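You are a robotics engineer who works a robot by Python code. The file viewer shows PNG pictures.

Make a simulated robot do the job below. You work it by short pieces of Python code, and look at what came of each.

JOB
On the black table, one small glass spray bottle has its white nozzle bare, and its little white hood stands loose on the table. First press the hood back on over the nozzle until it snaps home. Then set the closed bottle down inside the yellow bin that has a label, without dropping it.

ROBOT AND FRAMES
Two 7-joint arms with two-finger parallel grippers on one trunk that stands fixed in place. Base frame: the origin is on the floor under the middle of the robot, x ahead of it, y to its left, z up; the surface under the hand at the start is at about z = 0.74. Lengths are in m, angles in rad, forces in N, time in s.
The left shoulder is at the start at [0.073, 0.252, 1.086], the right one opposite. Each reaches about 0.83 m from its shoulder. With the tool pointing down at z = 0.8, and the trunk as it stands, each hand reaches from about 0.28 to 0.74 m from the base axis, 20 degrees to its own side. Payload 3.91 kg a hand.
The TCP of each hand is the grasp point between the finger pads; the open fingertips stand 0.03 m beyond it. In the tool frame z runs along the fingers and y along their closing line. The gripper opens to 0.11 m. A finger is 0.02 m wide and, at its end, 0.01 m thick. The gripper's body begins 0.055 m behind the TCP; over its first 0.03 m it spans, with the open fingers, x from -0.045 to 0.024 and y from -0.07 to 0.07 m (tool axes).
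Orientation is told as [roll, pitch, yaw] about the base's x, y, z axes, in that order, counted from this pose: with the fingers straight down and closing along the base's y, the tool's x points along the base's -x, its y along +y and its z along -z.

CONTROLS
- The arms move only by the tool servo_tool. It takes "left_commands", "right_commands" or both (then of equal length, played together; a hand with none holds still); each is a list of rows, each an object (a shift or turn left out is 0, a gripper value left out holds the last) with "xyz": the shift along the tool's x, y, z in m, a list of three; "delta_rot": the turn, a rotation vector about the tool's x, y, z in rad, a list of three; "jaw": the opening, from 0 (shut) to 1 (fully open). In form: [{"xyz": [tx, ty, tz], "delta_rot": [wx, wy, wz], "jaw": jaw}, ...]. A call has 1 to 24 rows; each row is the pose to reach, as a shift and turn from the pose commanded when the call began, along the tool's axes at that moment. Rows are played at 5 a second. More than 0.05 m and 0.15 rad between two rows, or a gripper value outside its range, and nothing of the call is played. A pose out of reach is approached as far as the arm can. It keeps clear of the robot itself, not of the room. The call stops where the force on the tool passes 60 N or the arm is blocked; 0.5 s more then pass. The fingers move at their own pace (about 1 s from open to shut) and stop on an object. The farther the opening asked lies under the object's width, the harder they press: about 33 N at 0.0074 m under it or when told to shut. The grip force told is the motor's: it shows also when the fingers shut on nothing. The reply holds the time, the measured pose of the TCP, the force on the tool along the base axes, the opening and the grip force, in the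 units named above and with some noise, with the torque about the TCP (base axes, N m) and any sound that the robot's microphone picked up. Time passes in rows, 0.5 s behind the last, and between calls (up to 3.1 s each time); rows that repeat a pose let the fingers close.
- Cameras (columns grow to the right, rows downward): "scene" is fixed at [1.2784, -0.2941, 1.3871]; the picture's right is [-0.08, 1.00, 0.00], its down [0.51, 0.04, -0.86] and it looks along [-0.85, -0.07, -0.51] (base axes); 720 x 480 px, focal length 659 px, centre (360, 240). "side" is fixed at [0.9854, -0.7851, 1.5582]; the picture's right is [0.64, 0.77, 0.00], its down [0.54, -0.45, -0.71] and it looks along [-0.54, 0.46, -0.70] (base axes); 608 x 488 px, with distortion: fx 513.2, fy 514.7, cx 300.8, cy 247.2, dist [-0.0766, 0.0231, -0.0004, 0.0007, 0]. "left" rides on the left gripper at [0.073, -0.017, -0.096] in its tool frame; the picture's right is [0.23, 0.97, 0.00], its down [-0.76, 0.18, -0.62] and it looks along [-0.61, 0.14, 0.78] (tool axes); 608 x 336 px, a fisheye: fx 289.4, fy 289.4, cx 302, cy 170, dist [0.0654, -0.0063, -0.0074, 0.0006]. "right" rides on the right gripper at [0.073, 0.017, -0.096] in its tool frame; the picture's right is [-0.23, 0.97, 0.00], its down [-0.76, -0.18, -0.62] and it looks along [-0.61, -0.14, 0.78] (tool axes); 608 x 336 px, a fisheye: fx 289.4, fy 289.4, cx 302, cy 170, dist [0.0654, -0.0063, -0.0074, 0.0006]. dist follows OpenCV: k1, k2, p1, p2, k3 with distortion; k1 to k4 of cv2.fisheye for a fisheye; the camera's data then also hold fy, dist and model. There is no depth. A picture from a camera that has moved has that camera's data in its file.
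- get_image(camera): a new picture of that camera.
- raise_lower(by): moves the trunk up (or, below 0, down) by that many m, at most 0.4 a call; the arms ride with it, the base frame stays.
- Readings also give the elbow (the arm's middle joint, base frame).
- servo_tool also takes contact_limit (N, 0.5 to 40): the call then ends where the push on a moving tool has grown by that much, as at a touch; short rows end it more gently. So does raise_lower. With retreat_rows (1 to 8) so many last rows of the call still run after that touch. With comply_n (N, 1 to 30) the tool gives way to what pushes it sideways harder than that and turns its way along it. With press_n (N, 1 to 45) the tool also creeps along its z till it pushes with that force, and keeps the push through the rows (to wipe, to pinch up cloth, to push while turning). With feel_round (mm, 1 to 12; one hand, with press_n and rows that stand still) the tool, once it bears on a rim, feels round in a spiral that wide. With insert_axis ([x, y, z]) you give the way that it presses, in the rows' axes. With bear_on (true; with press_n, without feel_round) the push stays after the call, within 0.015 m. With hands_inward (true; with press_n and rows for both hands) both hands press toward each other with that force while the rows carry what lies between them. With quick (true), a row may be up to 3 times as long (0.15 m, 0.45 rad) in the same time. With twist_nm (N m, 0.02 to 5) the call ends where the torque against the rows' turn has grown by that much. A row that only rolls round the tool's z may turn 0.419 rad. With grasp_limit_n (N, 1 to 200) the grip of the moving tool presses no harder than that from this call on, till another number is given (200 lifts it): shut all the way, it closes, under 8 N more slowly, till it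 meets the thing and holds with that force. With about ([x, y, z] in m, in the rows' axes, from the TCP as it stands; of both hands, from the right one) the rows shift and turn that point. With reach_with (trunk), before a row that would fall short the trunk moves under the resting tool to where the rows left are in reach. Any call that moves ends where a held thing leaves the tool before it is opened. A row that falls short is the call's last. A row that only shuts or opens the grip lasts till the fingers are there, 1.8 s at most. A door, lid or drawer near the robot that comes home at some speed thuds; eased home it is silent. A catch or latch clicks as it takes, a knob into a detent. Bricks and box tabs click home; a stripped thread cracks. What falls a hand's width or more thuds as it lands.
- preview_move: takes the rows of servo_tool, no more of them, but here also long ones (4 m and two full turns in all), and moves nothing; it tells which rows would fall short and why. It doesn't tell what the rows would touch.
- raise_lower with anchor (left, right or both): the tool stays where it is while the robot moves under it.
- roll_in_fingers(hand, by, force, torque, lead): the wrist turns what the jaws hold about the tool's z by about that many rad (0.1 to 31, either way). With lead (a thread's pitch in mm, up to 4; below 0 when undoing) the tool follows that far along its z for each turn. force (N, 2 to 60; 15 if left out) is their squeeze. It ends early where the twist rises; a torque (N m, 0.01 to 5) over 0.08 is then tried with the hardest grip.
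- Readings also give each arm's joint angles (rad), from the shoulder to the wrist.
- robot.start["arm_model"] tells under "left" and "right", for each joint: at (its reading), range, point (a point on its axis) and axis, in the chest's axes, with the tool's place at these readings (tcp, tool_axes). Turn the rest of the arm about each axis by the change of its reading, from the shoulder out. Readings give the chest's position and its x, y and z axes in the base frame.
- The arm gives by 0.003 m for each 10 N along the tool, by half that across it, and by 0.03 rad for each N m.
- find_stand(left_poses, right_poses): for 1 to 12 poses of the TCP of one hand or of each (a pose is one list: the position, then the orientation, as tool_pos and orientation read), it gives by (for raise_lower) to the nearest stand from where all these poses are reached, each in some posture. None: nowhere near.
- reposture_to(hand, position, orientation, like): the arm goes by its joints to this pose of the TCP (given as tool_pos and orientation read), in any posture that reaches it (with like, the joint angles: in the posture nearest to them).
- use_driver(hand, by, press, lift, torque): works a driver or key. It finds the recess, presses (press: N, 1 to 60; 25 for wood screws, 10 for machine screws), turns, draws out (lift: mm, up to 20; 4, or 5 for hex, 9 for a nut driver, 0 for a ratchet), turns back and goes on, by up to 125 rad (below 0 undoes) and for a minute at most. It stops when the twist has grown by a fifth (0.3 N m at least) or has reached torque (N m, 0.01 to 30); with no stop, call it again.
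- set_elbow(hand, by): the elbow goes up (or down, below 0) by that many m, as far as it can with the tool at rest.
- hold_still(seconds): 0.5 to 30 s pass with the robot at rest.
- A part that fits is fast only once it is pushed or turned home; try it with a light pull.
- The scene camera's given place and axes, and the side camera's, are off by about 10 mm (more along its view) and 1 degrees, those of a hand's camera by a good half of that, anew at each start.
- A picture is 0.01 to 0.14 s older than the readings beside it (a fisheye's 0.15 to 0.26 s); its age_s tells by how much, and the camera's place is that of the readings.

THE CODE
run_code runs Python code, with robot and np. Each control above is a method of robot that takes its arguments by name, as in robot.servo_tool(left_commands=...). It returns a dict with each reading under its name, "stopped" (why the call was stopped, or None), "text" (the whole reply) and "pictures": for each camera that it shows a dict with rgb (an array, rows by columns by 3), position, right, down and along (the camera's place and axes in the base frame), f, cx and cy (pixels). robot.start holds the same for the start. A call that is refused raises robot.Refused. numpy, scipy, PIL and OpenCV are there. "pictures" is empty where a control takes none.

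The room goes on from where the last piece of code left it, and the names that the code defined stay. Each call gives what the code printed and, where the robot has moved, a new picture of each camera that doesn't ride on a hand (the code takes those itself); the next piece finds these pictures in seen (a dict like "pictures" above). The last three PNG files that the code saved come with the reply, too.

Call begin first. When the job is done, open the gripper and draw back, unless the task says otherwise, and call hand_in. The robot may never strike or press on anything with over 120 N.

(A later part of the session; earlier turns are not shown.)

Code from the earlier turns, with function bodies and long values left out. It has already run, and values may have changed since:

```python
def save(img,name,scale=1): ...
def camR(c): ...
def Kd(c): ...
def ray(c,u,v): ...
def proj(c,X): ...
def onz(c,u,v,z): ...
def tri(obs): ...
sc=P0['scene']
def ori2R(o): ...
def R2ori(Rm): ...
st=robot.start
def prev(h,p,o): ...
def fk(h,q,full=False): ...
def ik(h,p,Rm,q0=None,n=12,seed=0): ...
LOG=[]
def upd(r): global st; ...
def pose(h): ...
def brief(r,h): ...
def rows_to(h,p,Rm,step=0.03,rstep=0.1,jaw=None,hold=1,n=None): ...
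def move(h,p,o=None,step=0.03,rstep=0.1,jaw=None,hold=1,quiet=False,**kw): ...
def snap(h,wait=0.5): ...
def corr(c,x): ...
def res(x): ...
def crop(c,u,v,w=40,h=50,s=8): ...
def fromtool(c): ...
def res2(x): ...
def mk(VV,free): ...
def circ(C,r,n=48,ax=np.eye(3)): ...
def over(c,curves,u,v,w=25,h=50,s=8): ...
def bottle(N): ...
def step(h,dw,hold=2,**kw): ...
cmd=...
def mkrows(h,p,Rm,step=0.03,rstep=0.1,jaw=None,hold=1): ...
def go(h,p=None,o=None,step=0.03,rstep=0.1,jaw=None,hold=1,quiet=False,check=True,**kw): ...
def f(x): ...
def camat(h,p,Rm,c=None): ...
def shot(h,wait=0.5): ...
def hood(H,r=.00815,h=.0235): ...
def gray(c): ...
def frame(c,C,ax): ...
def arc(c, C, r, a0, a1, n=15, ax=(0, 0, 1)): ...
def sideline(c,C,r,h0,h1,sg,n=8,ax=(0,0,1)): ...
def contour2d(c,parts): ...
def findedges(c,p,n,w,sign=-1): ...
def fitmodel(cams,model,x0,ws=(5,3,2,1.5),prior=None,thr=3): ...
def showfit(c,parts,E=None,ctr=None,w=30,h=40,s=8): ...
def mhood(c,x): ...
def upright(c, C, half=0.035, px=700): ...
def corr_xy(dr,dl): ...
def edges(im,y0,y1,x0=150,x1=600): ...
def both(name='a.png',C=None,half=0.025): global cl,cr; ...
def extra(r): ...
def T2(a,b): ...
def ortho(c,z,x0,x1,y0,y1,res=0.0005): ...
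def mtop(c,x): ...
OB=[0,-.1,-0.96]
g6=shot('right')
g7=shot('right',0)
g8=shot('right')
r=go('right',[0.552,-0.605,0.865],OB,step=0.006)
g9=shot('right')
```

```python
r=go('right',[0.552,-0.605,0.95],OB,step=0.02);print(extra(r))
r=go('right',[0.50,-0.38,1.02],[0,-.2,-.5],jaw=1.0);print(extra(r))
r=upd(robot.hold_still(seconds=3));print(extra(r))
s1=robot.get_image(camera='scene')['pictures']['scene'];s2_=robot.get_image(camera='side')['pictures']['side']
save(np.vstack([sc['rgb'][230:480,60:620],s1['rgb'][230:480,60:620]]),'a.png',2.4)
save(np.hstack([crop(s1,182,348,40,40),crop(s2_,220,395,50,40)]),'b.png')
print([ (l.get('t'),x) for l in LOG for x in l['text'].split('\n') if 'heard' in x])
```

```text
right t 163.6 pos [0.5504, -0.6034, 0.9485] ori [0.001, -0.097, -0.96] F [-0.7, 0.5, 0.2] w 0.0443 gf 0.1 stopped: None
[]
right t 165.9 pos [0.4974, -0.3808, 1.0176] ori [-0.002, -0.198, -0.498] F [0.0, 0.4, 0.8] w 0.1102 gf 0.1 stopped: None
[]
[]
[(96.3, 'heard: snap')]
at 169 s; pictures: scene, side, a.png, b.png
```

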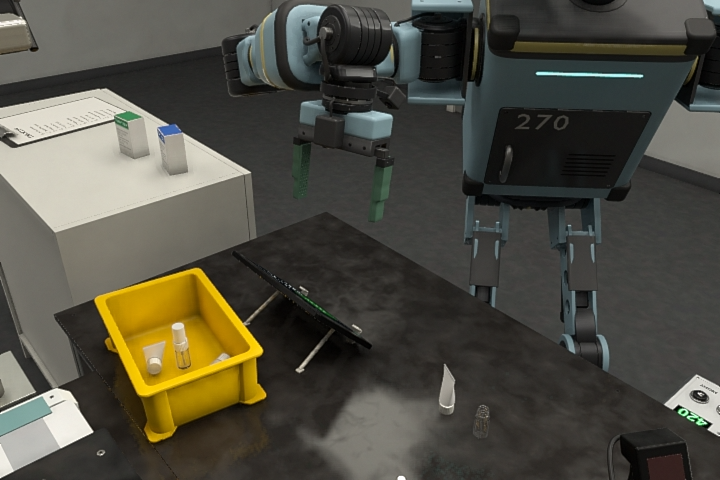

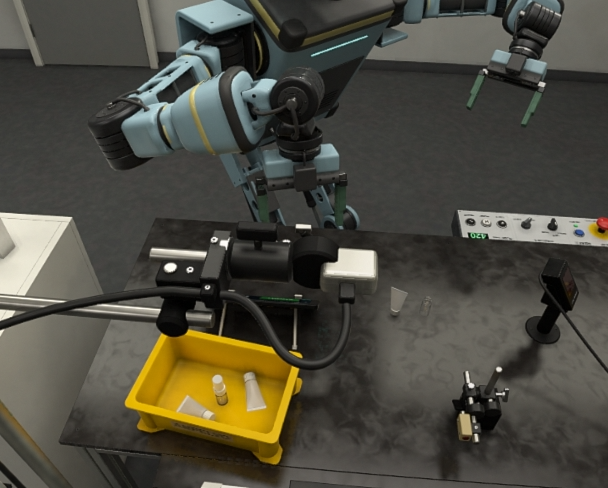

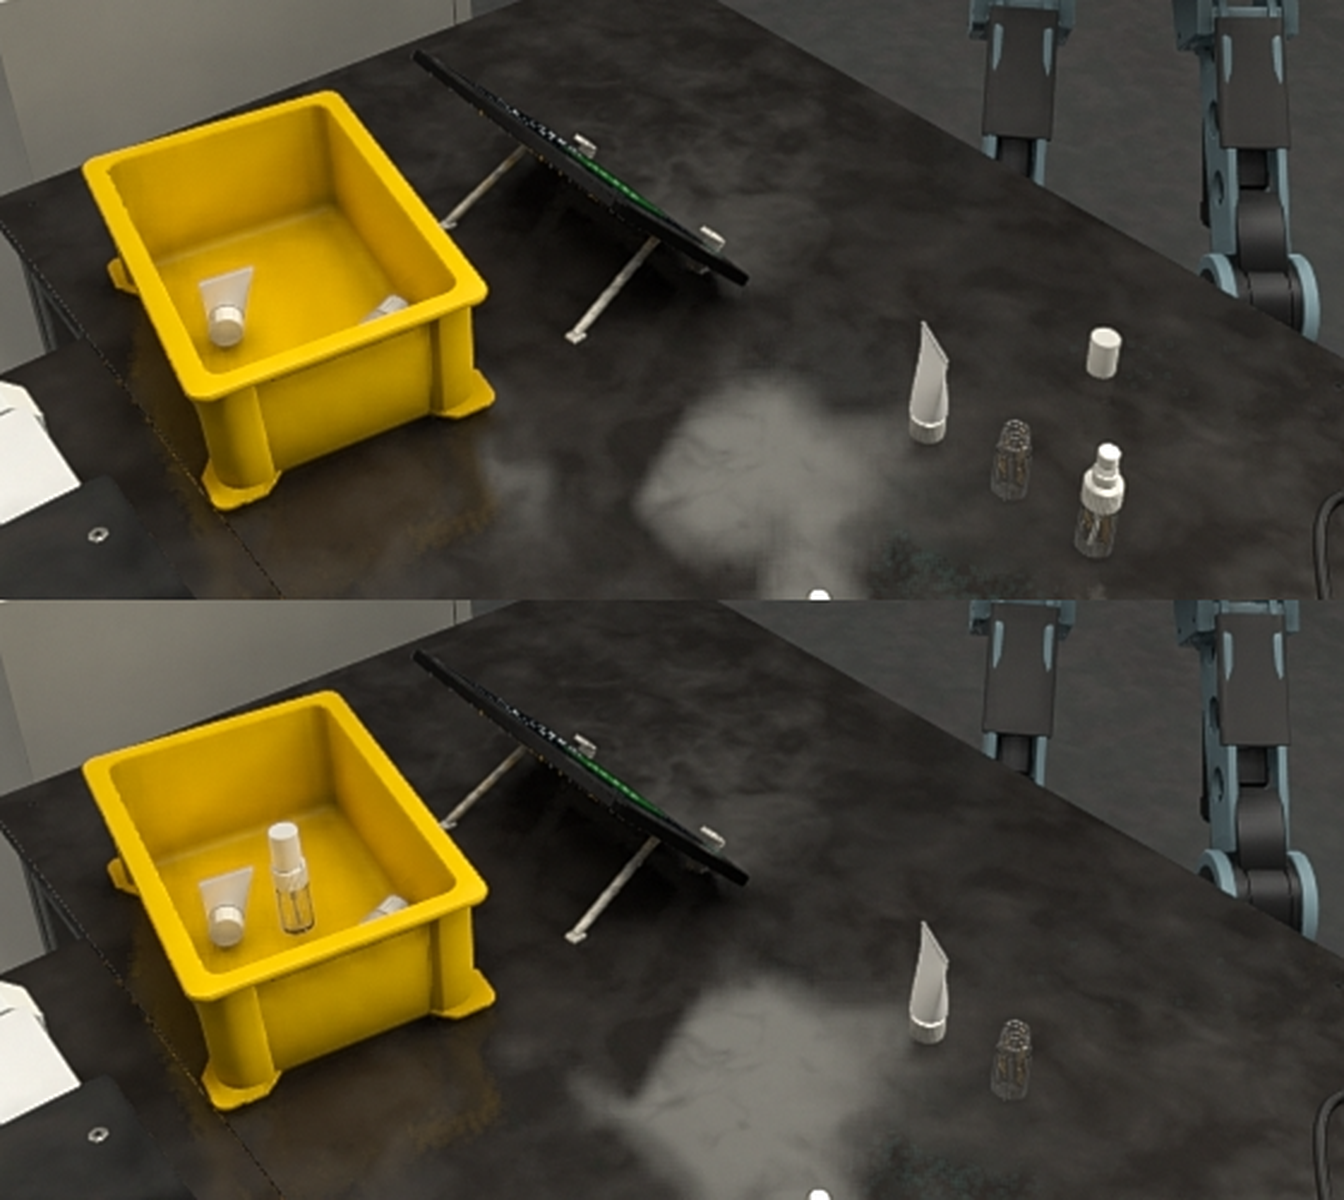

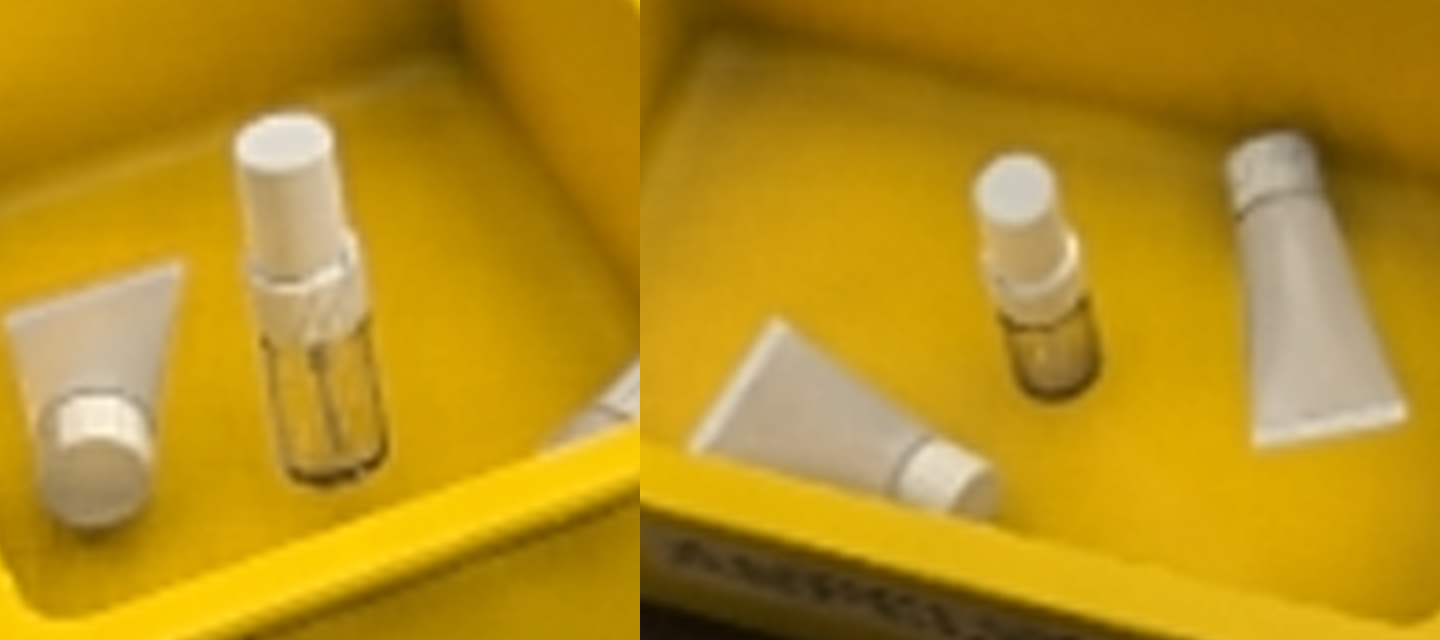

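Request:
hand_in()

```text
Handed in.
```

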